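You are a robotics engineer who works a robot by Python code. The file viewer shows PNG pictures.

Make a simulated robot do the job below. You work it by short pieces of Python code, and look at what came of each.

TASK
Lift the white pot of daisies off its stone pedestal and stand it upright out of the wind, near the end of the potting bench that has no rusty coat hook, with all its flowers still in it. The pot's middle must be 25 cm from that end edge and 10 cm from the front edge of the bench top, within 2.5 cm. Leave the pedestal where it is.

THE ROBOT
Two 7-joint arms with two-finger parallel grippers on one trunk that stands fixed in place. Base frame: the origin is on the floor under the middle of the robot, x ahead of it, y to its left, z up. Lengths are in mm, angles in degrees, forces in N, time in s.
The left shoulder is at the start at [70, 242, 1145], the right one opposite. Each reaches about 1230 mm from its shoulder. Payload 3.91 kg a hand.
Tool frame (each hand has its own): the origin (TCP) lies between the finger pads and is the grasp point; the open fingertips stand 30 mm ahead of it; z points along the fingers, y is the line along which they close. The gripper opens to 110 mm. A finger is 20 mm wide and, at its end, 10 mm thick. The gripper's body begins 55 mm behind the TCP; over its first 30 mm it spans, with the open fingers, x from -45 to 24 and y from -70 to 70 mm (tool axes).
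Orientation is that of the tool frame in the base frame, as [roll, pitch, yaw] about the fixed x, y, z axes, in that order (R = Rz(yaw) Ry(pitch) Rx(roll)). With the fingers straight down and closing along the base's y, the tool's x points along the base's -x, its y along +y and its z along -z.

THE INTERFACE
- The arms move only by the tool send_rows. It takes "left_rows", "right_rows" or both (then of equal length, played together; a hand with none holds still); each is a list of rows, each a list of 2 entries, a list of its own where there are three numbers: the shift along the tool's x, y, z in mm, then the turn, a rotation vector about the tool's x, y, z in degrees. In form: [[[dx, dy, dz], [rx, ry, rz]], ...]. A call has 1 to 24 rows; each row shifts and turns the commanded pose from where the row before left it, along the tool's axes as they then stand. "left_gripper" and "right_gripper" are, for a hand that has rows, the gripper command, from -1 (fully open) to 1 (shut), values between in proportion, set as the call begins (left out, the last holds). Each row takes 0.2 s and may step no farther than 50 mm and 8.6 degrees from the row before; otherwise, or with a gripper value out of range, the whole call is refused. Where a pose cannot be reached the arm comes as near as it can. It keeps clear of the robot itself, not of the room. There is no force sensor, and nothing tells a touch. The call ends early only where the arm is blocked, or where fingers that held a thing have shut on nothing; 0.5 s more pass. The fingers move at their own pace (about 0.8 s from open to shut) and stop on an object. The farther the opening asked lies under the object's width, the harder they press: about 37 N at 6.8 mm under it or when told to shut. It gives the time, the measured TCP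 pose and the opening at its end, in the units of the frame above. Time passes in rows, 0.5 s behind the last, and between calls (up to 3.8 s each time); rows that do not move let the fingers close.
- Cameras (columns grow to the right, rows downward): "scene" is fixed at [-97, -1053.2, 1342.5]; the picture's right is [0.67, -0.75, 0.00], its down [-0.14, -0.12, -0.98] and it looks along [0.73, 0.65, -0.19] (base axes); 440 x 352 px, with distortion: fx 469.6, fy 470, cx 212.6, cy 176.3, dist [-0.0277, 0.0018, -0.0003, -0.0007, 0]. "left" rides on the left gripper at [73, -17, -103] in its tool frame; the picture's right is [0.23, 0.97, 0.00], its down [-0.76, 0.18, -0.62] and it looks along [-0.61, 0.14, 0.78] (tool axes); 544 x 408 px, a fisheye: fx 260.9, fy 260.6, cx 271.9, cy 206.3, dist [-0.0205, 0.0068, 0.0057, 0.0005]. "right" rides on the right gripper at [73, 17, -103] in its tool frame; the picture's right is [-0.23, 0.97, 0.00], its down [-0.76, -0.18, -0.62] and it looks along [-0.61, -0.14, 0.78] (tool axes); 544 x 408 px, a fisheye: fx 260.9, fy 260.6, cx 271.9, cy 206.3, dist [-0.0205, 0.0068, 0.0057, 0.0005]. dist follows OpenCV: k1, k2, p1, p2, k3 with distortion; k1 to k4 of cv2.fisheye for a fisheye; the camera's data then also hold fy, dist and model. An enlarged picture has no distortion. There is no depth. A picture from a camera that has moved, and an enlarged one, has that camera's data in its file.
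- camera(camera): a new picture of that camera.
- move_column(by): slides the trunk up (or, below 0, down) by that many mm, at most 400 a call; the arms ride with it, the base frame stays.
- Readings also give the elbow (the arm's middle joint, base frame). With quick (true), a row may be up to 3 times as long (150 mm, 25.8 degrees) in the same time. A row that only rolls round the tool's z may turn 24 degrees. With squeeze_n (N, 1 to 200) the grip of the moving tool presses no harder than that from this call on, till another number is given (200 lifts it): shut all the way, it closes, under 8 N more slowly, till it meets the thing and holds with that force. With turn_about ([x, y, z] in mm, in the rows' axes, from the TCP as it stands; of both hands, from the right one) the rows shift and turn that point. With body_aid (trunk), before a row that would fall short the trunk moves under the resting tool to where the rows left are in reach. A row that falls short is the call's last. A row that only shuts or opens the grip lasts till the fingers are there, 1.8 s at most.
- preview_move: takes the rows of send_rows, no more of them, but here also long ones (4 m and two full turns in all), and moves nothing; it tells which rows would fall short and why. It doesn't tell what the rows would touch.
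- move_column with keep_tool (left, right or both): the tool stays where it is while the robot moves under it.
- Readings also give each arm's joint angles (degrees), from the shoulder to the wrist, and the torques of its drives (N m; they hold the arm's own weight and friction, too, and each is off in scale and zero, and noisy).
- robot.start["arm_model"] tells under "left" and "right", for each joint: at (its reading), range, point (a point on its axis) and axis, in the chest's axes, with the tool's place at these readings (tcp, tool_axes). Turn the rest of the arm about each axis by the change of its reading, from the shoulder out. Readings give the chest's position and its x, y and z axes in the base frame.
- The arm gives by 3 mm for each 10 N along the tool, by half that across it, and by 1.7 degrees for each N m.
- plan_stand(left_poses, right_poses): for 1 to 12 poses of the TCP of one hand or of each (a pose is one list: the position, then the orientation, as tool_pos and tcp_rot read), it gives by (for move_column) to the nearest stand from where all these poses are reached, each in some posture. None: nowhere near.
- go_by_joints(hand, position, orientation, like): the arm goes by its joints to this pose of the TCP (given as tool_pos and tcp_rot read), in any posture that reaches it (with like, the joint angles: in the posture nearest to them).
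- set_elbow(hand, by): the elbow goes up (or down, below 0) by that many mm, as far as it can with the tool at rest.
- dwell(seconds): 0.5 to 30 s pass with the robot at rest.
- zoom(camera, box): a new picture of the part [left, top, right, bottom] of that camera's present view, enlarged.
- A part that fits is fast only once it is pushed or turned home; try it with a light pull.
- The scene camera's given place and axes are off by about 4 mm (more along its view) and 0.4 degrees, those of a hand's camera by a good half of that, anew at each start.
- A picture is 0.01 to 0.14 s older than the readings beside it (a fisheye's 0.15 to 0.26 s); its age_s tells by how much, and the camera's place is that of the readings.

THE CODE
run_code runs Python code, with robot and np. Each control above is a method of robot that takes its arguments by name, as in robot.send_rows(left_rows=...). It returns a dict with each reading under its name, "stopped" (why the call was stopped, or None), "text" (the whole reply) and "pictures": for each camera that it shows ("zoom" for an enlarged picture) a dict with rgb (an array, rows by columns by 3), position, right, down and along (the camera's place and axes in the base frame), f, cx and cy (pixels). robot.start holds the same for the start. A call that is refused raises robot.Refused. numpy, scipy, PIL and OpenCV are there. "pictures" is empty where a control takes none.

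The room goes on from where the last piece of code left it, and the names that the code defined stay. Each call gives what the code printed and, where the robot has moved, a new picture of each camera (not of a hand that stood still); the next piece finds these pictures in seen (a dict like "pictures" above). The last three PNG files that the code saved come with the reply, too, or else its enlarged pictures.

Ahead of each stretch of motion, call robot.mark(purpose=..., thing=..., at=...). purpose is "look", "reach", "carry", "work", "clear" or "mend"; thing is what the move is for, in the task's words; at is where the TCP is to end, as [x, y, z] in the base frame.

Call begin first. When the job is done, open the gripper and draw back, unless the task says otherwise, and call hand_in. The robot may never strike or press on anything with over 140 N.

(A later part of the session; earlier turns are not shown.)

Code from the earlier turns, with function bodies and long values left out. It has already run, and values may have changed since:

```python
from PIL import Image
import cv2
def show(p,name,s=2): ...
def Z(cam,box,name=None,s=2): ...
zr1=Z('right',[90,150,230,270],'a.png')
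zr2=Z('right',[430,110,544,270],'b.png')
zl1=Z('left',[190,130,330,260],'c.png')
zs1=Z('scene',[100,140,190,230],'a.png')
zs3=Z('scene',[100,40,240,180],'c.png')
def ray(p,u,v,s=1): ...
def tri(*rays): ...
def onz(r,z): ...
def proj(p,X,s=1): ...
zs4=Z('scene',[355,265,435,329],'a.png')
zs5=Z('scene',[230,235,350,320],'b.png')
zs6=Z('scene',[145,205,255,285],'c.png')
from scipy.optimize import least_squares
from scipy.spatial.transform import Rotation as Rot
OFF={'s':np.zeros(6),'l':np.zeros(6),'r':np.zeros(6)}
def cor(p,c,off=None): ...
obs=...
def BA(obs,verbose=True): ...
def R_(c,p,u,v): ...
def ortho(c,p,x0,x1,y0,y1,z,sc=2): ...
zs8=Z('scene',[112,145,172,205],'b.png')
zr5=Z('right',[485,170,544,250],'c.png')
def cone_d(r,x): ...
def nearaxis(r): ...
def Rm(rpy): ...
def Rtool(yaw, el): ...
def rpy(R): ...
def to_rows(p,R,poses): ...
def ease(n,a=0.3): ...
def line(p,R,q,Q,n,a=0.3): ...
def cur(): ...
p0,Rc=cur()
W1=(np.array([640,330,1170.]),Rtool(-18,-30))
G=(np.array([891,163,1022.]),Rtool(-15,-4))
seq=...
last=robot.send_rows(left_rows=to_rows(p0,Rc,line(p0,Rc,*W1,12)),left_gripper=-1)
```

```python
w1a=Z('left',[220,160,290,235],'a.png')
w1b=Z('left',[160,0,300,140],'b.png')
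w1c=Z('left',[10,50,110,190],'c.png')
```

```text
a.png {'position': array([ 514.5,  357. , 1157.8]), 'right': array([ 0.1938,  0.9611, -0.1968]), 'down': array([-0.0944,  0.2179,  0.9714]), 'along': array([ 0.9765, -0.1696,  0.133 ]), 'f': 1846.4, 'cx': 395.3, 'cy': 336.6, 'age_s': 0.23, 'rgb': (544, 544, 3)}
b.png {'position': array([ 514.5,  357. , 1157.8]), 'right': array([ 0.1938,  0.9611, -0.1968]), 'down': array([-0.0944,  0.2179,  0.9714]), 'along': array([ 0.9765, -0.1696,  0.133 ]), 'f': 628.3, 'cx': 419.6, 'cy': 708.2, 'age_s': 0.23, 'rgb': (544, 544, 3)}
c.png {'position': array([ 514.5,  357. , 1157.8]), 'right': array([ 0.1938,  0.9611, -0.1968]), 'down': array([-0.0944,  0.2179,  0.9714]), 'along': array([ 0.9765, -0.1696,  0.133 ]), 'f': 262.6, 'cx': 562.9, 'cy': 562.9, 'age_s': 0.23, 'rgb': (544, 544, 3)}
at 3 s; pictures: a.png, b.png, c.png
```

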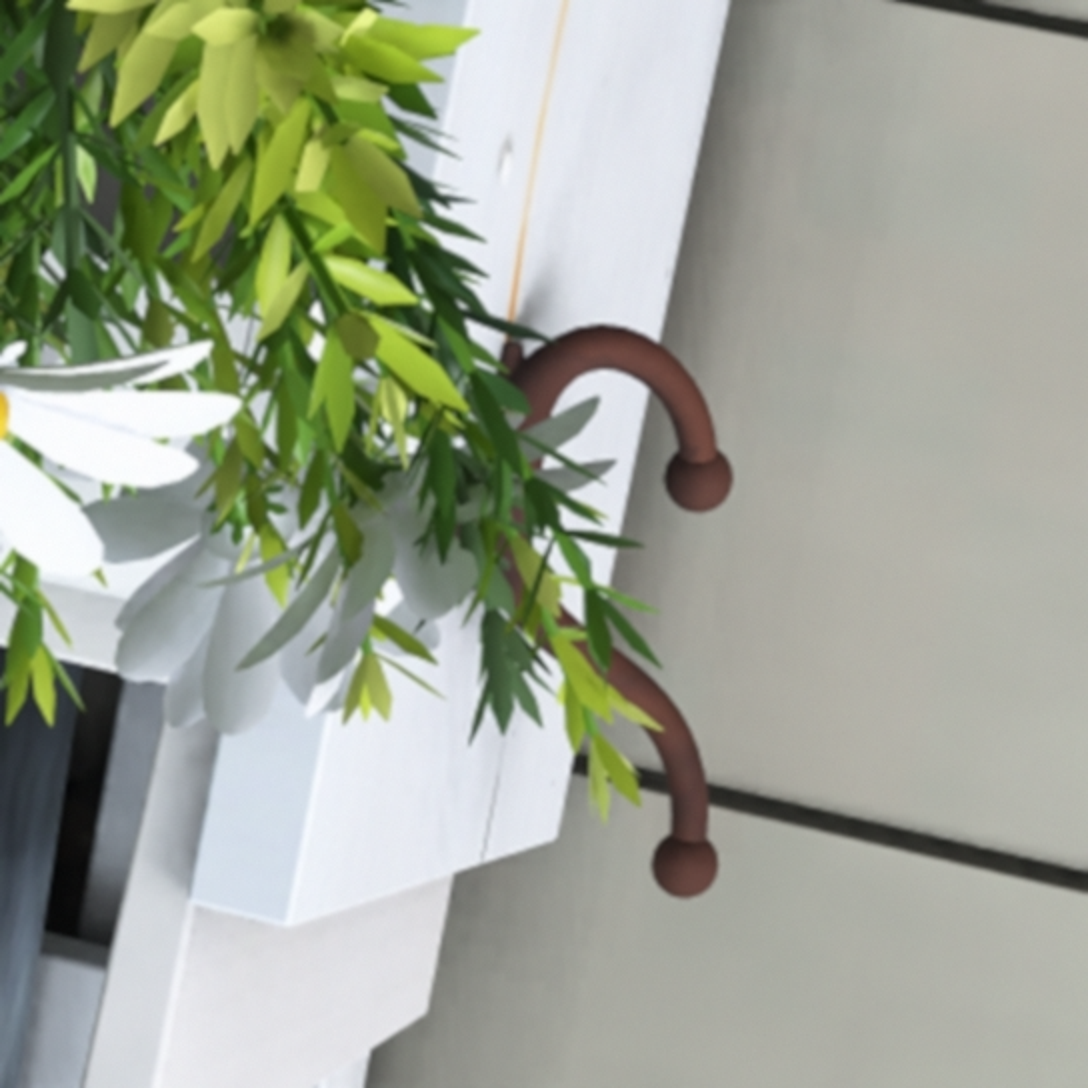

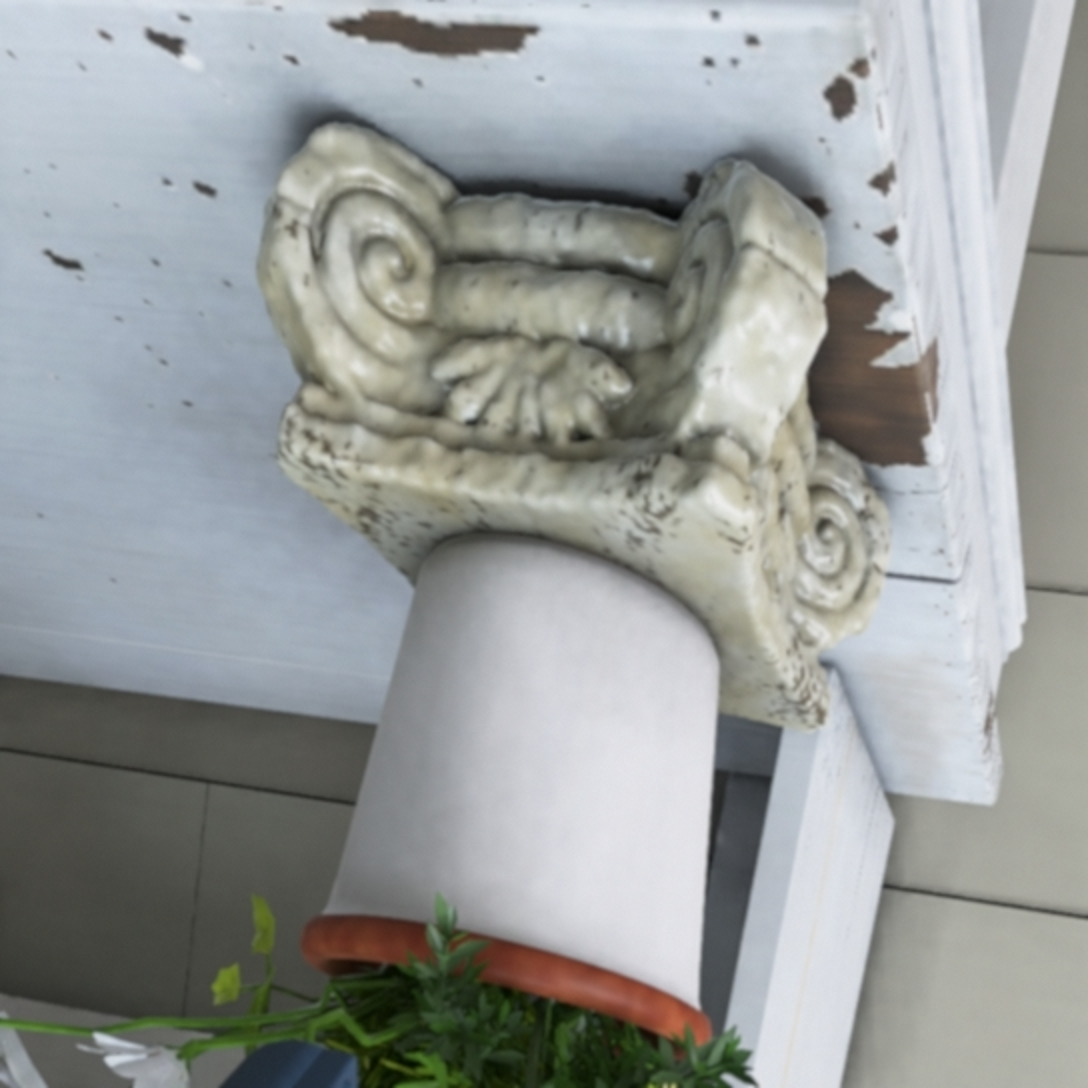

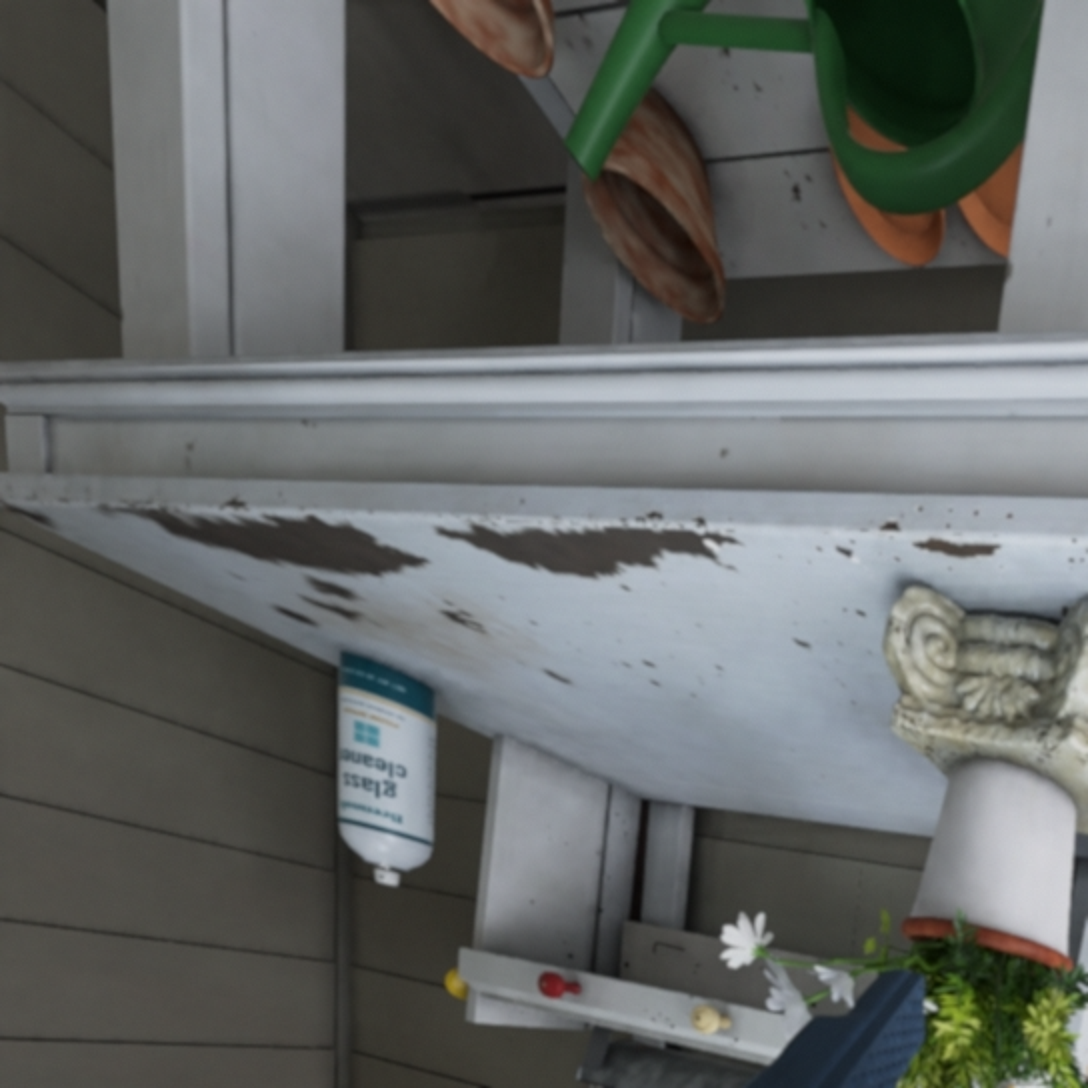

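```python
obs[1][1].append(('l',w1b,166,42)); obs[3][1].append(('l',w1b,841,97)); obs[14][1].append(('l',w1b,205,189))
obs[11][1].append(('l',w1c,649,664)); obs[12][1].append(('l',w1c,655,683)); obs[10][1].append(('l',w1c,427,563))
obs.append((1,[('l',w1b,708,62),('l',zl1,676,430),('r',zr2,636,379)]))
obs.append((1,[('l',w1b,64,261),('s',zs6,268,205)]))
obs.append((0,[('l',w1b,440,893),('s',zs8,26,195),('l',zl1,627,872)]))
obs.append((0,[('l',w1b,253,896),('s',zs8,569,243),('r',zr5,506,784)]))
ZT=BA(obs)
silo=[('s',zs8,uv) for uv in [(233,282),(272,532),(611,352),(595,524),(223,212),(626,205)]]+\
    [('r',zr5,uv) for uv in [(728,391),(1085,518),(260,643),(318,697),(555,908)]]+\
    [('l',zl1,uv) for uv in [(180,912),(225,800),(580,845),(590,930)]]+\
    [('l',w1b,uv) for uv in [(414,588),(378,723),(355,803),(719,680),(711,800),(702,950)]]
def fitpot():
    sil=[R_(c,p,*uv) for c,p,uv in silo]
    s=least_squares(lambda x:[cone_d(r,x)[0] for r in sil],[905,160,46,0.1],diff_step=1e-4)
    print(s.x,[np.round(cone_d(r,s.x),1).tolist() for r in sil]); return s.x
POT=fitpot()
print('ped FR top',tri(R_('s',zs1,378,458),R_('l',zl1,205,595),R_('r',zr2,505,545)))
print('ped FL top',tri(R_('s',zs1,205,410),R_('l',zl1,715,700),R_('r',zr2,850,502)))
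print('ped BR top',tri(R_('s',zs1,615,404),R_('r',zr2,372,762)))
print('ped spot',tri(R_('l',w1b,738,540),R_('l',zl1,697,737)),tri(R_('l',w1b,367,517),R_('l',zl1,247,678),R_('r',zr5,275,398)))
print('FR',tri(R_('s',zs4,342,412),R_('r',zr1,443,608)))
print('end edge',onz(R_('s',zs4,795,117),ZT),onz(R_('s',zs4,600,240),ZT), 'front',onz(R_('s',zs4,30,332),ZT),onz(R_('s',zs5,10,195),ZT),onz(R_('s',zs6,10,230),ZT))
print('moulding',tri(R_('l',zl1,781,290),R_('r',zr2,545,297)),tri(R_('l',zl1,779,271),R_('r',zr2,521,290)))
```

```text
{'s': array([ 0.44,  0.86, -0.01, -0.36,  0.01, -0.1 ]), 'l': array([ 1.15,  0.32, -2.94, -0.08,  0.33, -0.  ]), 'r': array([-1.31, -0.35, -4.51,  0.14, -0.05,  0.08])} z 900.0652541531787 1.0816117985121823 rms 0.42387624210089897 2.0676341017544466
[[ 810.2  253.3  898. ]
 [ 818.6   71.5  900. ]
 [ 807.6  109.   896.6]
 [ 825.1  244.5  899.7]
 [ 890.7 -360.9  900.1]
 [ 880.5 -360.2  900.3]
 [ 911.6 -513.3  900.1]
 [ 868.2 -586.1  900. ]
 [ 951.2 -399.4  900.1]
 [ 895.1 -292.9  900.2]
 [ 839.4 -302.7  900.5]
 [ 933.6 -224.   900.2]
 [ 960.2 -251.6  899.9]
 [ 937.9 -254.1  900. ]
 [ 862.8   48.4  900. ]
 [ 819.5 -507.1  848.3]
 [ 808.2   41.8 1137.4]
 [ 850.6   39.1 1167.8]
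 [ 952.6 -361.2  492.3]
 [ 818.   214.3  899.8]
 [ 894.4  -27.5  900.2]
 [ 791.8  194.8 1096.4]
 [ 884.6   76.2 1084.8]]
[903.63196893 160.53270053  45.42245997   0.11424735] [[-0.2, 1063.1], [-0.4, 989.6], [0.0, 1039.8], [0.1, 988.9], [-0.4, 1083.5], [0.3, 1082.8], [0.5, 1003.9], [0.3, 1059.0], [-0.3, 999.1], [-0.0, 1017.7], [-0.5, 1081.4], [-0.3, 1030.7], [0.1, 990.8], [-0.1, 991.6], [-0.4, 1021.2], [0.1, 993.1], [0.0, 1033.0], [0.5, 1057.2], [0.2, 990.4], [0.2, 1026.3], [0.5, 1072.5]]
ped FR top (array([836.9, 102.5, 979.7]), [0.6, 2.3, 2.6])
ped FL top (array([843.7, 229.2, 979.5]), [0.3, 0.3, 0.6])
ped BR top (array([966.2,  99.6, 981.4]), [0.4, 0.4])
ped spot (array([855.3, 227.4, 981.2]), [0.2, 0.2]) (array([863.2, 113.6, 980.6]), [1.2, 1.4, 1.0])
FR (array([ 809.4, -726.3,  900.3]), [1.1, 1.1])
end edge [1017.5 -744.5  900.1] [ 924.3 -735.2  900.1] front [ 805.1 -666.5  900.1] [ 805.7 -316.4  900.1] [805.7  24.2 900.1]
moulding (array([812.4, 247.5, 817.5]), [0.5, 0.5]) (array([812.7, 247.7, 804.6]), [0.5, 0.5])
at 3 s; pictures: none, as the robot has not moved
```

```python
RG=Rtool(-15,-4)
AX=np.array([POT[0],POT[1],981+38.])
PG=AX-13*RG[:,2]; PRE=PG-85*RG[:,2]
def bez(ctrl,R,Q,n,a=0.3,rfrac=1.0):
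    from scipy.special import comb
    C=np.array(ctrl,float);k=len(C)-1;t=np.linspace(0,1,1001)
    P=sum(comb(k,i)*((1-t)**(k-i)*t**i)[:,None]*C[i] for i in range(k+1))
    L=np.r_[0,np.cumsum(np.linalg.norm(np.diff(P,axis=0),axis=1))];L/=L[-1]
    rv=Rot.from_matrix(R.T@Q).as_rotvec()
    return [(np.array([np.interp(s,L,P[:,j]) for j in range(3)]),R@Rot.from_rotvec(rv*min(1,s/rfrac)).as_matrix()) for s in ease(n,a)]
p0,Rc=cur()
path=bez([p0,PG-250*RG[:,2],PRE],Rc,RG,12,rfrac=0.75)
for q,Q in path: print(q.round(),(q+Q@[-45,0,-55]).round())
robot.mark(purpose='reach',thing='white pot of daisies',at=PG.round(1).tolist())
last=robot.send_rows(left_rows=to_rows(p0,Rc,path))
print(PRE,last['text'])
```

```text
[ 640.  331. 1165.] [ 616.  339. 1231.]
[ 642.  322. 1154.] [ 615.  330. 1219.]
[ 645.  307. 1136.] [ 616.  316. 1200.]
[ 654.  286. 1111.] [ 620.  296. 1173.]
[ 668.  265. 1088.] [ 630.  276. 1147.]
[ 687.  245. 1068.] [ 645.  257. 1124.]
[ 711.  227. 1051.] [ 665.  239. 1104.]
[ 739.  211. 1039.] [ 689.  224. 1088.]
[ 769.  199. 1031.] [ 719.  212. 1080.]
[ 791.  191. 1028.] [ 741.  204. 1076.]
[ 805.  187. 1026.] [ 755.  200. 1075.]
[ 809.  186. 1026.] [ 759.  199. 1075.]
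[ 809.20182673  185.83518087 1025.83613443] time_s: 6.3
left_tool_pos: [809.6, 182.9, 1030.1]
left_tcp_rot: [177.9, 85.7, 163.0]
left_opening: 110.1
left_joint angles: [63.0, 55.4, -69.7, 123.9, -3.6, -51.3, 78.4]
left_joint torques: [26.39, 9.39, 17.21, 9.12, 0.08, 0.41, -0.11]
left_elbow: [373.5, 670.8, 1005.1]
right_tool_pos: [600.1, -344.0, 1207.3]
right_tcp_rot: [179.9, 0.1, 179.9]
right_opening: 109.8
right_joint angles: [-14.9, 130.9, 27.1, 119.6, 127.9, -76.9, 40.6]
right_joint torques: [23.57, 25.66, 13.18, -11.19, 0.34, -0.18, 0.01]
right_elbow: [195.9, -640.7, 1490.6]
left joints allow a turn about the tool's z of: [300.0, -190.0]
trunk travel left (down, up): [-590.0, 350.0]
chest position: [9.5, 0.3, 1143.6]
chest axes: [[1.0, -0.0001, -0.0075], [0.0001, 1.0, 0.0003], [0.0075, -0.0003, 1.0]]
at 6 s; pictures: scene, left
```

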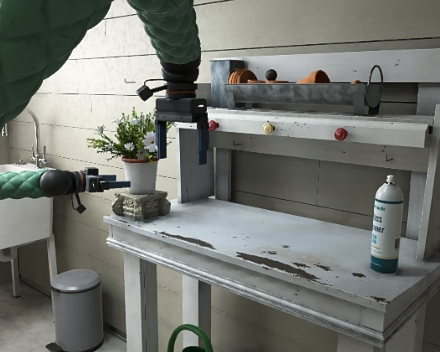

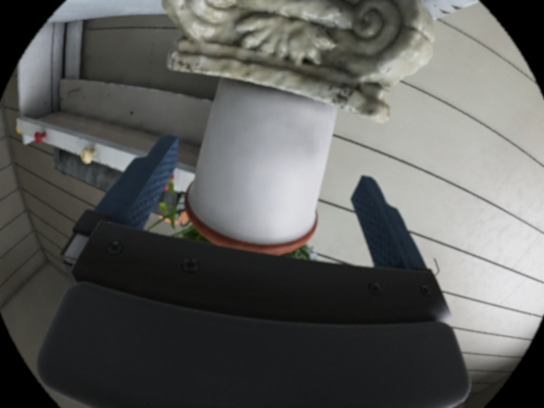

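```python
w2=Z('left',[140,40,400,270])
p0,Rc=cur()
im=np.array(Image.fromarray(w2['rgb'].astype(np.uint8)).resize((1088,1088),Image.BICUBIC))
cw=cor(w2,'l')
for h in (10,30,50,70,90,105):
    a=np.linspace(0,2*np.pi,90);r=POT[2]+POT[3]*h
    for u,v in proj(cw,np.stack([POT[0]+r*np.cos(a),POT[1]+r*np.sin(a),980+h+0*a],1),2): cv2.circle(im,(int(round(u)),int(round(v))),1,(255,0,0),-1)
for x in(-10,10):
    for y in (-55,55):
        for z in (30,0):
            u,v=proj(cw,p0+Rc@[x,y,z],2)[0];cv2.circle(im,(int(round(u)),int(round(v))),2,(0,255,0),-1);print(x,y,z,round(u),round(v))
Image.fromarray(im).save('a.png')
s2=Z('scene',[55,140,185,235],'b.png')
```

```text
None {'position': array([699.9, 194.1, 966.8]), 'right': array([ 0.2307,  0.9468, -0.2242]), 'down': array([-0.5011,  0.3131,  0.8068]), 'along': array([ 0.8341, -0.0738,  0.5466]), 'f': 414.9, 'cx': 276.7, 'cy': 389.5, 'age_s': 0.213, 'rgb': (544, 544, 3)}
-10 -55 30 238 622
-10 -55 0 182 715
-10 55 30 799 733
-10 55 0 840 833
10 -55 30 238 517
10 -55 0 176 599
10 55 30 843 648
10 55 0 896 743
b.png {'position': array([  -97. , -1053.2,  1342.5]), 'right': array([ 0.665 , -0.7469,  0.    ]), 'down': array([-0.1391, -0.1239, -0.9825]), 'along': array([ 0.7338,  0.6534, -0.1862]), 'f': 1583.6, 'cx': 533.0, 'cy': 137.3, 'age_s': 0.097, 'rgb': (351, 440, 3)}
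at 6 s; pictures: a.png, b.png
```

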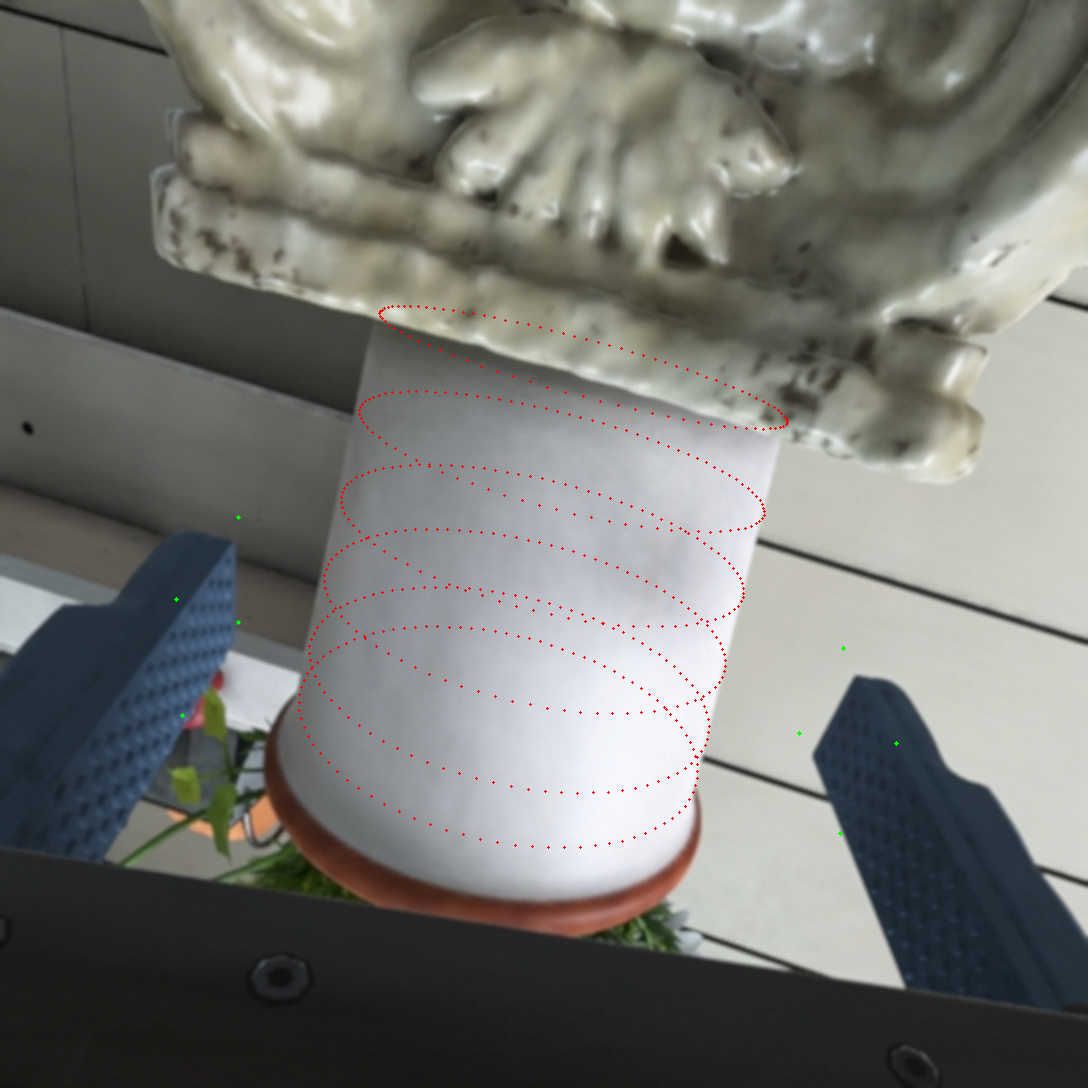

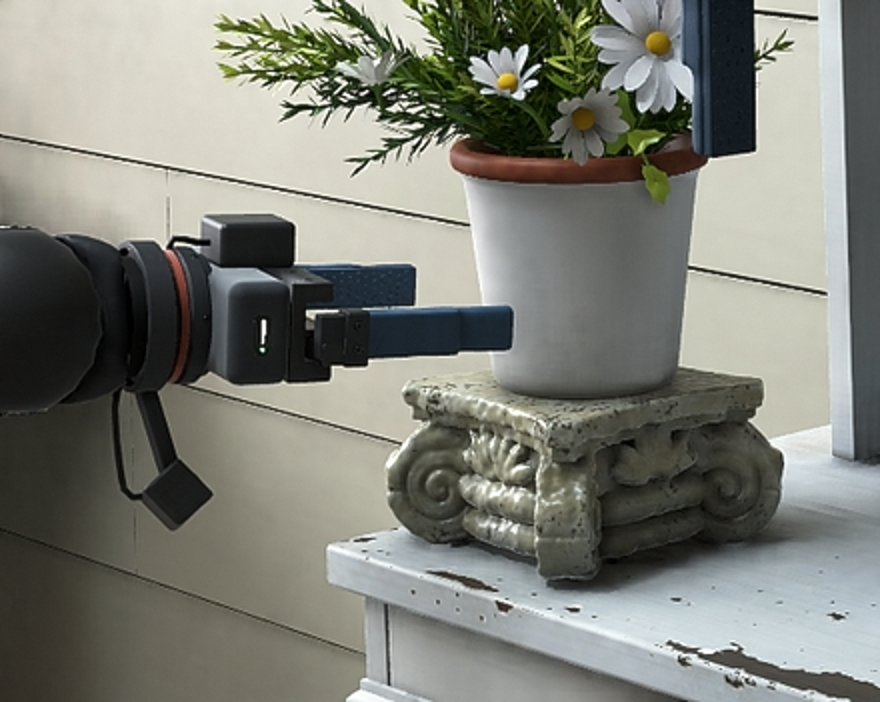

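```python
tips={(10,-55):(235,545),(-10,-55):(234,640),(-10,55):(813,755),(10,55):(857,677)}
edges=[((-10,-55),(105,858)),((-10,55),(905,987))]
silw=[(372,325),(349,422),(318,582),(303,665),(779,438),(758,541),(706,757)]
def res(x):
    off={'l':x[:6]}; c=cor(w2,'l',off); zt,hw=x[6:8]
    r=list(x[:6]/np.array([1.6,1.6,2.5,.2,.2,.2]))+[(zt-30)/3,(hw-10)/1]
    for (a,b),uv in tips.items(): r+=list((proj(c,p0+Rc@[np.sign(a)*hw,b,zt],2)[0]-uv)/2)
    for ((a,b),uv),z in zip(edges,x[8:10]): r+=list((proj(c,p0+Rc@[np.sign(a)*hw,b,z],2)[0]-uv)/2)
    return np.array(r)
s=least_squares(res,np.r_[np.zeros(6),30,10,-30,-30]);print(s.x.round(2),s.fun.round(1))
for off in ({'l':s.x[:6]},OFF,{'l':np.zeros(6)}):
    c=cor(w2,'l',off)
    rs=[ray(c,*uv,2) for uv in silw]
    f=least_squares(lambda x:[cone_d(r,[x[0],x[1],POT[2],POT[3]])[0] for r in rs],POT[:2],diff_step=1e-4)
    print(f.x.round(1),f.fun.round(1),'in tool',(Rc.T@(np.r_[f.x,1019]-p0)).round(1))
for q in [(-10,-65,30),(10,-65,30),(-10,-55,30),(-10,55,30),(10,55,30)]: print(q,proj(cor(s2,'s'),p0+Rc@np.array(q),2).round())
def intool(r,y):
    o,d=r;o=Rc.T@(o-p0);d=Rc.T@d;return (o+d*(y-o[1])/d[1]).round(1)
print('cam corners',[intool(R_('s',s2,*uv),-29) for uv in [(214,494),(174,531),(140,497),(178,458)]])
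print('box',[intool(R_('s',s2,*uv),-20) for uv in [(294,224),(222,222)]])
```

```text
[  1.17  -2.35  -1.4   -0.     0.    -0.16  26.44   9.26 -28.28 -28.78] [ 0.7 -1.5 -0.6 -0.   0.  -0.8 -1.2 -0.7 -0.2 -0.5  0.5  0.9 -0.2  0.3 -0.9 -0.2 -0.2 -0.1  1.  -0.4]
[902.4 158.4] [-0.1  0.5  0.1 -0.4 -0.9  0.1  0.7] in tool [ 3.9  0.1 96.6]
[900.7 160.5] [-0.1  0.5  0.1 -0.5 -0.9  0.1  0.8] in tool [ 4.   1.8 94.4]
[903.7 157.7] [-0.2  0.4  0.1 -0.4 -0.8  0.2  0.6] in tool [ 3.8 -0.1 98. ]
(-10, -65, 30) [[516. 310.]]
(10, -65, 30) [[514. 352.]]
(-10, -55, 30) [[507. 307.]]
(-10, 55, 30) [[418. 269.]]
(10, 55, 30) [[417. 308.]]
cam corners [array([  77.6,  -29. , -100.8]), array([  93.7,  -29. , -119.1]), array([  76.5,  -29. , -135.2]), array([  59.4,  -29. , -118. ])]
box [array([-46.4, -20. , -62.9]), array([-48.1, -20. , -97.1])]
at 6 s; pictures: none, as the robot has not moved
```

```python
tgt=p0+Rc@np.array([3,0.4,86])
robot.mark(purpose='reach',thing='white pot of daisies',at=tgt.round(1).tolist())
last=robot.send_rows(left_rows=to_rows(p0,Rc,line(p0,Rc,tgt,Rc,8)))
print(tgt,last['left_tool_pos'],last['left_tcp_rot'],last['stopped'])
if last['stopped'] is None and np.linalg.norm(np.array(last['left_tool_pos'])-tgt)<4:
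    last=robot.send_rows(left_rows=[[[0,0,0],[0,0,0]]],left_gripper=1)
print(last['text'])
s3=Z('scene',[75,140,205,235],'b.png')
```

```text
[ 892.3647825   161.30961251 1020.66570372] [890.5, 162.1, 1019.3] [177.4, 85.7, 162.5] None
time_s: 9.3
left_tool_pos: [890.8, 162.7, 1018.5]
left_tcp_rot: [-177.7, 85.8, 167.5]
left_opening: 100.6
left_joint angles: [65.0, 48.8, -70.6, 112.7, -3.6, -46.5, 77.8]
left_joint torques: [30.89, 7.13, 18.29, 8.28, -0.43, 0.57, 0.03]
left_elbow: [421.5, 627.2, 992.9]
right_tool_pos: [600.1, -344.4, 1207.2]
right_tcp_rot: [179.9, 0.1, 179.9]
right_opening: 109.8
right_joint angles: [-14.8, 130.8, 27.1, 119.6, 127.9, -76.9, 40.6]
right_joint torques: [23.81, 25.43, 13.19, -10.95, 0.36, -0.22, 0.02]
right_elbow: [195.7, -641.8, 1488.6]
left joints allow a turn about the tool's z of: [310.0, -190.0]
trunk travel left (down, up): [-590.0, 350.0]
chest position: [10.0, -0.1, 1143.4]
chest axes: [[1.0, 0.0, -0.008], [0.0, 1.0, 0.0006], [0.008, -0.0006, 1.0]]
b.png {'position': array([  -97. , -1053.2,  1342.5]), 'right': array([ 0.665 , -0.7469,  0.    ]), 'down': array([-0.1391, -0.1239, -0.9825]), 'along': array([ 0.7338,  0.6534, -0.1862]), 'f': 1585.7, 'cx': 465.6, 'cy': 137.3, 'age_s': 0.092, 'rgb': (351, 440, 3)}
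at 9 s; pictures: scene, left, b.png
```

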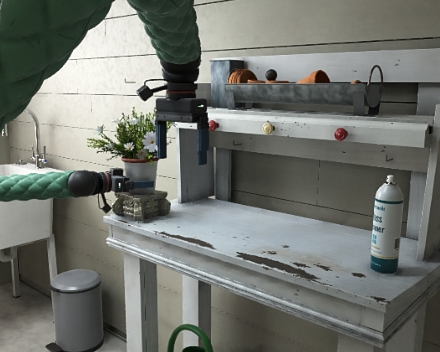

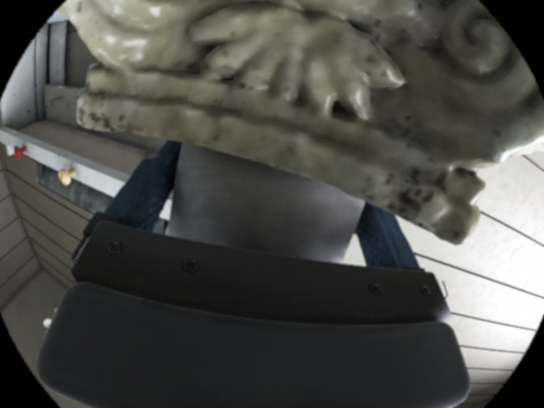

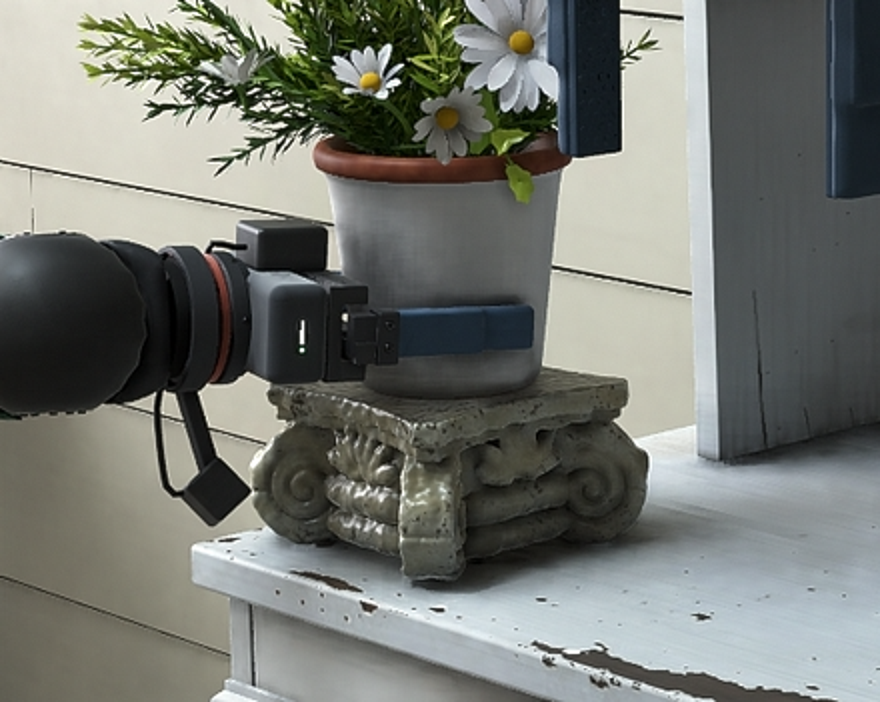

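```python
PGm,RGm=cur()
print('knob',tri(ray(cor(robot.start['pictures']['scene'],'s'),268,128),R_('l',w1c,708,1018)))
print('can top',tri(ray(cor(robot.start['pictures']['scene'],'s'),391,178),R_('l',w1c,387,878)))
tgt=PGm+[0,0,35]
robot.mark(purpose='carry',thing='white pot of daisies',at=[893,-486,938])
last=robot.send_rows(left_rows=to_rows(PGm,RGm,line(PGm,RGm,tgt,RGm,5)))
print(last['text'])
s4=Z('scene',[75,120,205,235],'b.png')
```

```text
knob (array([1045.4, -255.1, 1214.9]), [0.6, 0.6])
can top (array([ 984.1, -651.5, 1127.6]), [0.0, 0.0])
time_s: 11.4
left_tool_pos: [892.2, 162.3, 1053.8]
left_tcp_rot: [-179.3, 85.5, 165.9]
left_opening: 109.5
left_joint angles: [67.8, 48.9, -70.0, 113.4, 1.1, -47.7, 74.9]
left_joint torques: [33.06, 7.74, 20.91, 11.16, -0.58, 0.89, -0.21]
left_elbow: [430.1, 627.6, 1013.4]
right_tool_pos: [600.3, -344.2, 1207.1]
right_tcp_rot: [179.9, 0.1, 179.9]
right_opening: 109.8
right_joint angles: [-14.7, 130.8, 27.1, 119.7, 127.8, -77.0, 40.6]
right_joint torques: [23.98, 25.22, 13.2, -11.06, 0.35, -0.26, -0.01]
right_elbow: [195.7, -641.8, 1488.6]
left joints allow a turn about the tool's z of: [310.0, -190.0]
trunk travel left (down, up): [-590.0, 350.0]
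chest position: [10.0, -0.7, 1143.7]
chest axes: [[1.0, 0.0, -0.0087], [0.0, 1.0, 0.0004], [0.0087, -0.0004, 1.0]]
b.png {'position': array([  -97. , -1053.2,  1342.5]), 'right': array([ 0.665 , -0.7469,  0.    ]), 'down': array([-0.1391, -0.1239, -0.9825]), 'along': array([ 0.7338,  0.6534, -0.1862]), 'f': 1429.7, 'cx': 441.5, 'cy': 171.6, 'age_s': 0.115, 'rgb': (351, 440, 3)}
at 11 s; pictures: scene, left, b.png
```

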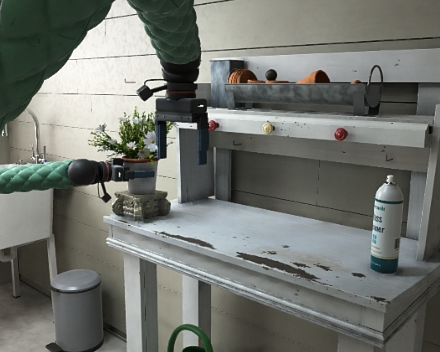

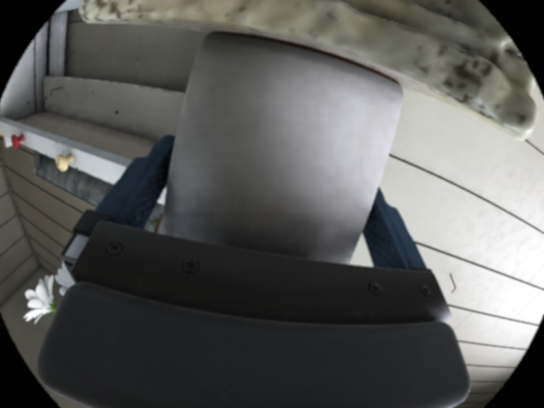

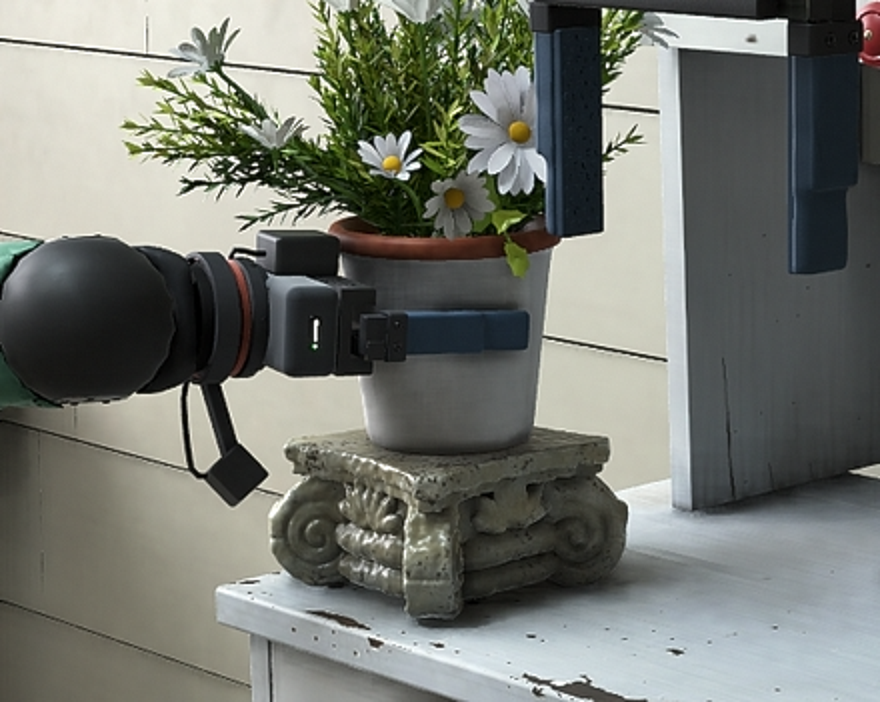

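```python
s5=Z('scene',[112,145,172,205],'a.png')
r5=Z('right',[485,170,544,250],'b.png')
w3=Z('left',[130,10,430,290],'c.png')
AM=robot.start['arm_model']['left']
def fk(q):
    pts=[np.array(p,float) for p in AM['point']];ax=[np.array(a,float) for a in AM['axis']];tcp=np.array(AM['tcp'],float);T=np.array(AM['tool_axes'],float).T
    for i in range(7):
        Rr=Rot.from_rotvec(ax[i]*np.radians(q[i]-AM['at'][i])).as_matrix()
        for j in range(i+1,7): pts[j]=pts[i]+Rr@(pts[j]-pts[i]);ax[j]=Rr@ax[j]
        tcp=pts[i]+Rr@(tcp-pts[i]);T=Rr@T
    return pts,ax,tcp,T
pts,ax,tcp,T=fk(last['left_joint angles'])
print(tcp,np.array([np.cross(a,tcp-p)/1000 for p,a in zip(pts,ax)]).round(3))
```

```text
a.png {'position': array([  -97. , -1053.2,  1342.5]), 'right': array([ 0.665 , -0.7469,  0.    ]), 'down': array([-0.1391, -0.1239, -0.9825]), 'along': array([ 0.7338,  0.6534, -0.1862]), 'f': 2745.3, 'cx': 633.0, 'cy': 182.8, 'age_s': 0.115, 'rgb': (351, 440, 3)}
b.png {'position': array([ 526.7, -326.3, 1309. ]), 'right': array([0.2282, 0.9736, 0.0034]), 'down': array([ 0.7618, -0.1808,  0.6221]), 'along': array([ 0.6063, -0.1393, -0.7829]), 'f': 788.5, 'cx': -852.3, 'cy': 252.2, 'age_s': 0.17, 'rgb': (544, 544, 3)}
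c.png {'position': array([781.4, 173.1, 989.8]), 'right': array([ 0.2337,  0.9452, -0.2276]), 'down': array([-0.4953,  0.3172,  0.8086]), 'along': array([ 0.8367, -0.0763,  0.5424]), 'f': 316.2, 'cx': 251.7, 'cy': 392.1, 'age_s': 0.231, 'rgb': (544, 544, 3)}
[874.2191474  163.58272655 -74.44052756] [[ 0.076  0.001  0.813]
 [ 0.074  0.783 -0.03 ]
 [ 0.076  0.153  0.661]
 [-0.462 -0.433  0.153]
 [-0.018 -0.033 -0.136]
 [-0.044 -0.178  0.049]
 [ 0.     0.     0.   ]]
at 11 s; pictures: a.png, b.png, c.png
```

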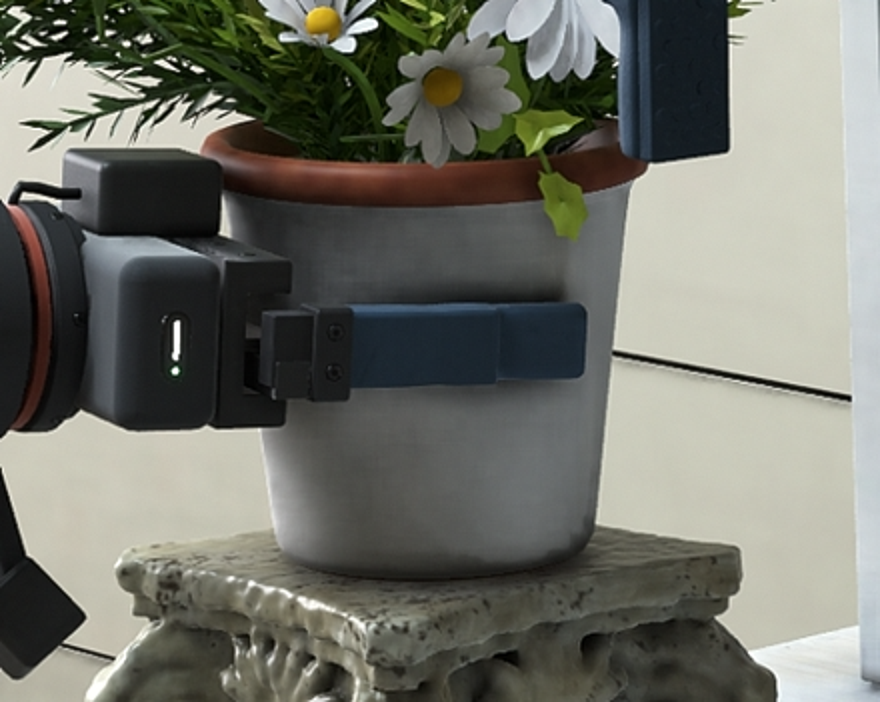

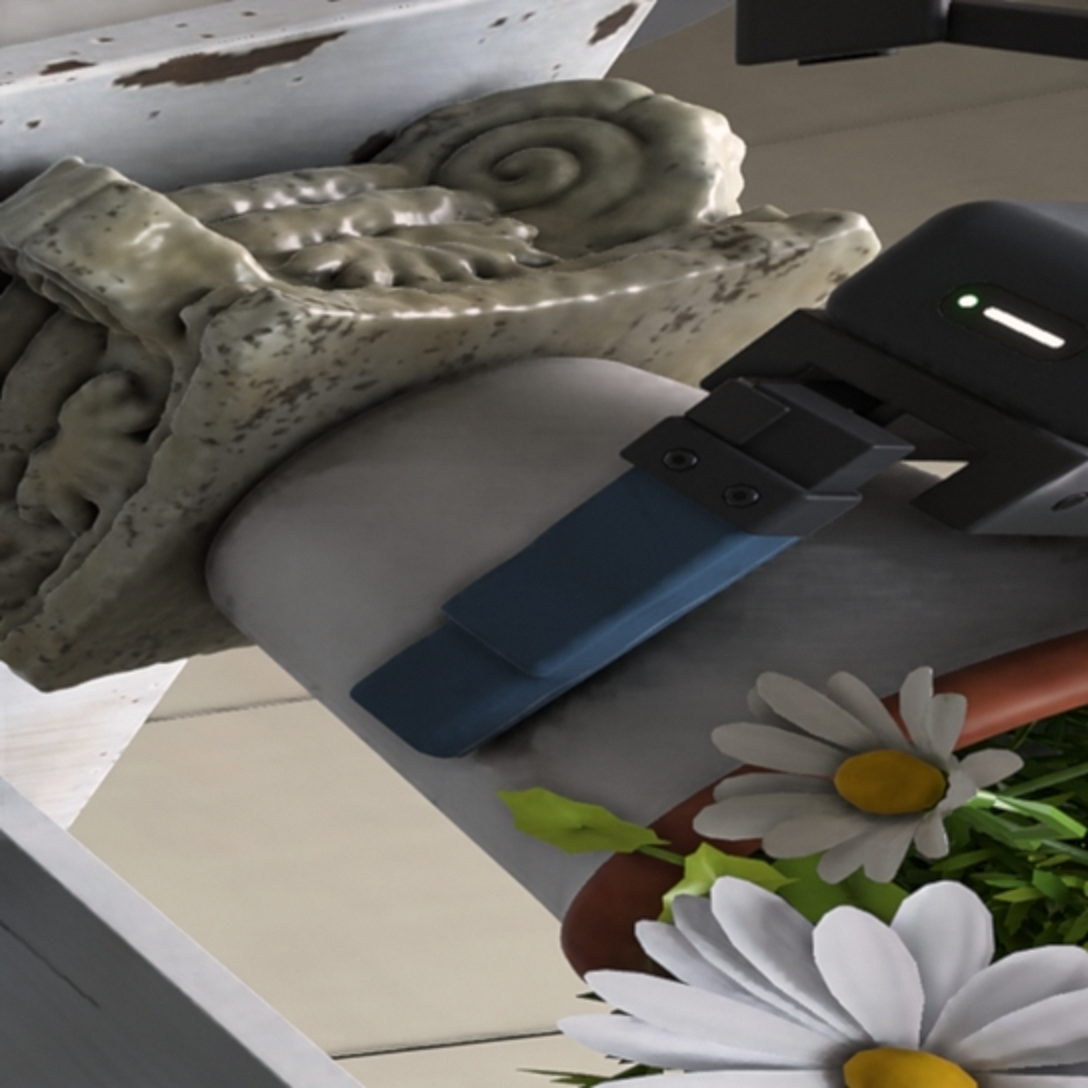

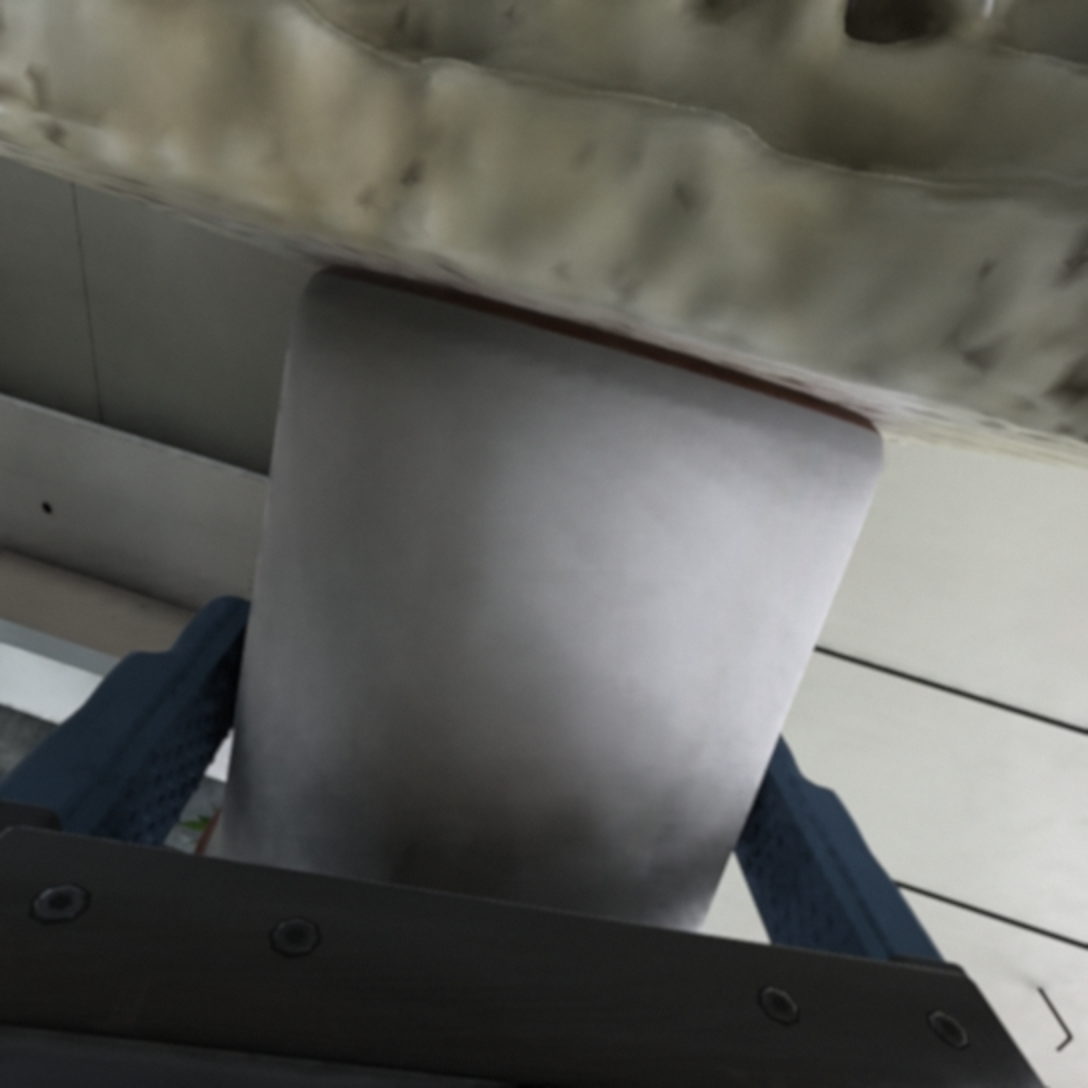

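```python
robot.mark(purpose='mend',thing='white pot of daisies',at=last['left_tool_pos'])
last=robot.send_rows(left_rows=[[[0,0,0],[0,0,0]]]*2,left_gripper=1,squeeze_n=200)
print(last['text'])
s6=Z('scene',[112,145,172,205],'a.png')
w4=Z('left',[130,10,430,290],'c.png')
```

```text
time_s: 11.9
left_tool_pos: [892.1, 162.4, 1054.3]
left_tcp_rot: [-179.5, 85.3, 165.5]
left_opening: 109.5
left_joint angles: [67.8, 48.9, -70.0, 113.5, 1.1, -47.7, 74.9]
left_joint torques: [34.23, 7.23, 21.55, 11.06, -0.98, 0.92, 0.18]
left_elbow: [430.1, 627.6, 1013.4]
right_tool_pos: [600.1, -344.2, 1207.2]
right_tcp_rot: [179.9, 0.1, 179.9]
right_opening: 109.8
right_joint angles: [-14.7, 130.8, 27.1, 119.7, 127.8, -77.0, 40.6]
right_joint torques: [23.0, 25.55, 13.21, -11.34, 0.36, -0.14, 0.0]
right_elbow: [195.7, -641.8, 1488.6]
left joints allow a turn about the tool's z of: [310.0, -190.0]
trunk travel left (down, up): [-590.0, 350.0]
chest position: [10.0, -0.7, 1143.7]
chest axes: [[1.0, 0.0, -0.0087], [0.0, 1.0, 0.0004], [0.0087, -0.0004, 1.0]]
a.png {'position': array([  -97. , -1053.2,  1342.5]), 'right': array([ 0.665 , -0.7469,  0.    ]), 'down': array([-0.1391, -0.1239, -0.9825]), 'along': array([ 0.7338,  0.6534, -0.1862]), 'f': 2745.3, 'cx': 633.0, 'cy': 182.8, 'age_s': 0.113, 'rgb': (351, 440, 3)}
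c.png {'position': array([781.4, 173.2, 990.2]), 'right': array([ 0.2339,  0.9453, -0.2272]), 'down': array([-0.496 ,  0.317 ,  0.8083]), 'along': array([ 0.8362, -0.0764,  0.5431]), 'f': 316.2, 'cx': 251.7, 'cy': 392.1, 'age_s': 0.229, 'rgb': (544, 544, 3)}
at 12 s; pictures: scene, a.png, c.png
```

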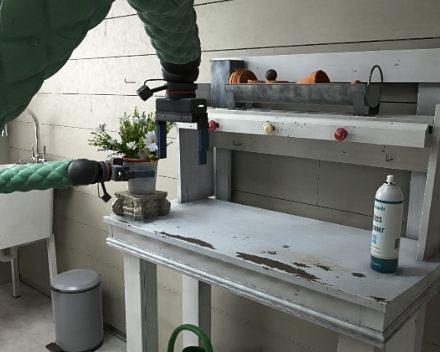

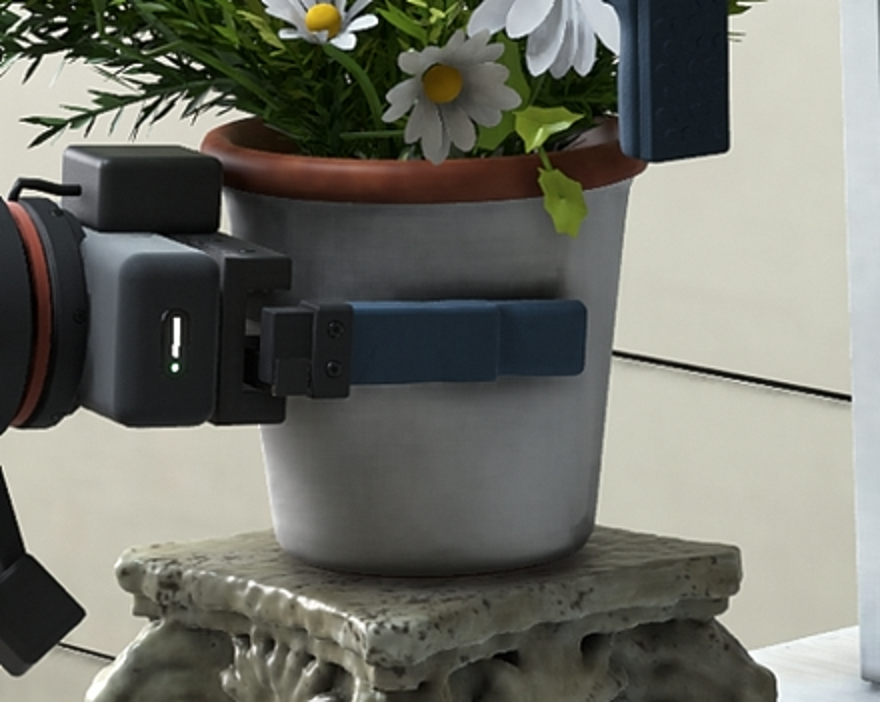

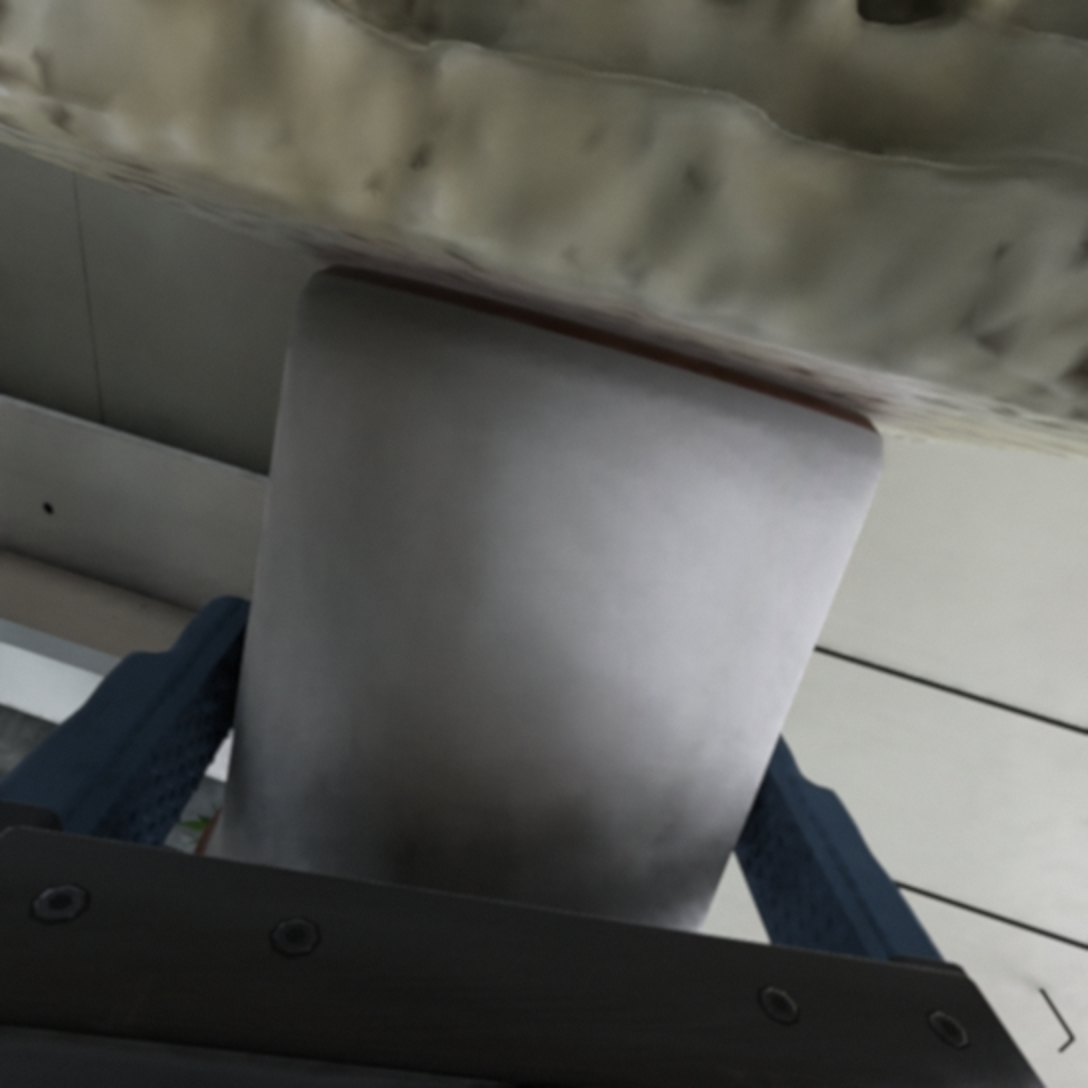

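```python
p0,Rc=cur();P_hold,R_hold=p0,Rc
tgt=p0+[-3,0,25]
robot.mark(purpose='carry',thing='white pot of daisies',at=[893,-486,973])
last=robot.send_rows(left_rows=to_rows(p0,Rc,line(p0,Rc,tgt,Rc,5)),left_gripper=1)
print(last['text'])
s7=Z('scene',[75,100,205,235],'a.png')
w5=Z('left',[130,10,430,290],'c.png')
```

```text
time_s: 13.5
left_tool_pos: [887.0, 161.9, 1079.8]
left_tcp_rot: [-179.7, 85.3, 165.4]
left_opening: 109.5
left_joint angles: [70.1, 49.3, -70.1, 114.3, 3.9, -48.8, 73.8]
left_joint torques: [35.86, 6.72, 22.17, 9.88, -0.76, 0.86, 0.13]
left_elbow: [430.6, 631.7, 1028.6]
right_tool_pos: [600.2, -344.1, 1207.0]
right_tcp_rot: [179.9, 0.0, 179.9]
right_opening: 109.8
right_joint angles: [-14.7, 130.8, 27.1, 119.8, 127.8, -76.9, 40.6]
right_joint torques: [23.32, 25.26, 13.38, -11.51, 0.43, -0.27, -0.02]
right_elbow: [195.1, -640.0, 1491.7]
left joints allow a turn about the tool's z of: [310.0, -190.0]
trunk travel left (down, up): [-590.0, 350.0]
chest position: [9.9, -0.1, 1143.8]
chest axes: [[1.0, 0.0, -0.0087], [0.0, 1.0, 0.0004], [0.0087, -0.0004, 1.0]]
a.png {'position': array([  -97. , -1053.2,  1342.5]), 'right': array([ 0.665 , -0.7469,  0.    ]), 'down': array([-0.1391, -0.1239, -0.9825]), 'along': array([ 0.7338,  0.6534, -0.1862]), 'f': 1217.7, 'cx': 408.7, 'cy': 198.1, 'age_s': 0.105, 'rgb': (351, 440, 3)}
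c.png {'position': array([ 778.6,  171.8, 1016.1]), 'right': array([ 0.2338,  0.9456, -0.2262]), 'down': array([-0.4958,  0.3161,  0.8089]), 'along': array([ 0.8363, -0.077 ,  0.5427]), 'f': 316.2, 'cx': 251.7, 'cy': 392.1, 'age_s': 0.221, 'rgb': (544, 544, 3)}
at 14 s; pictures: scene, left, a.png, c.png
```

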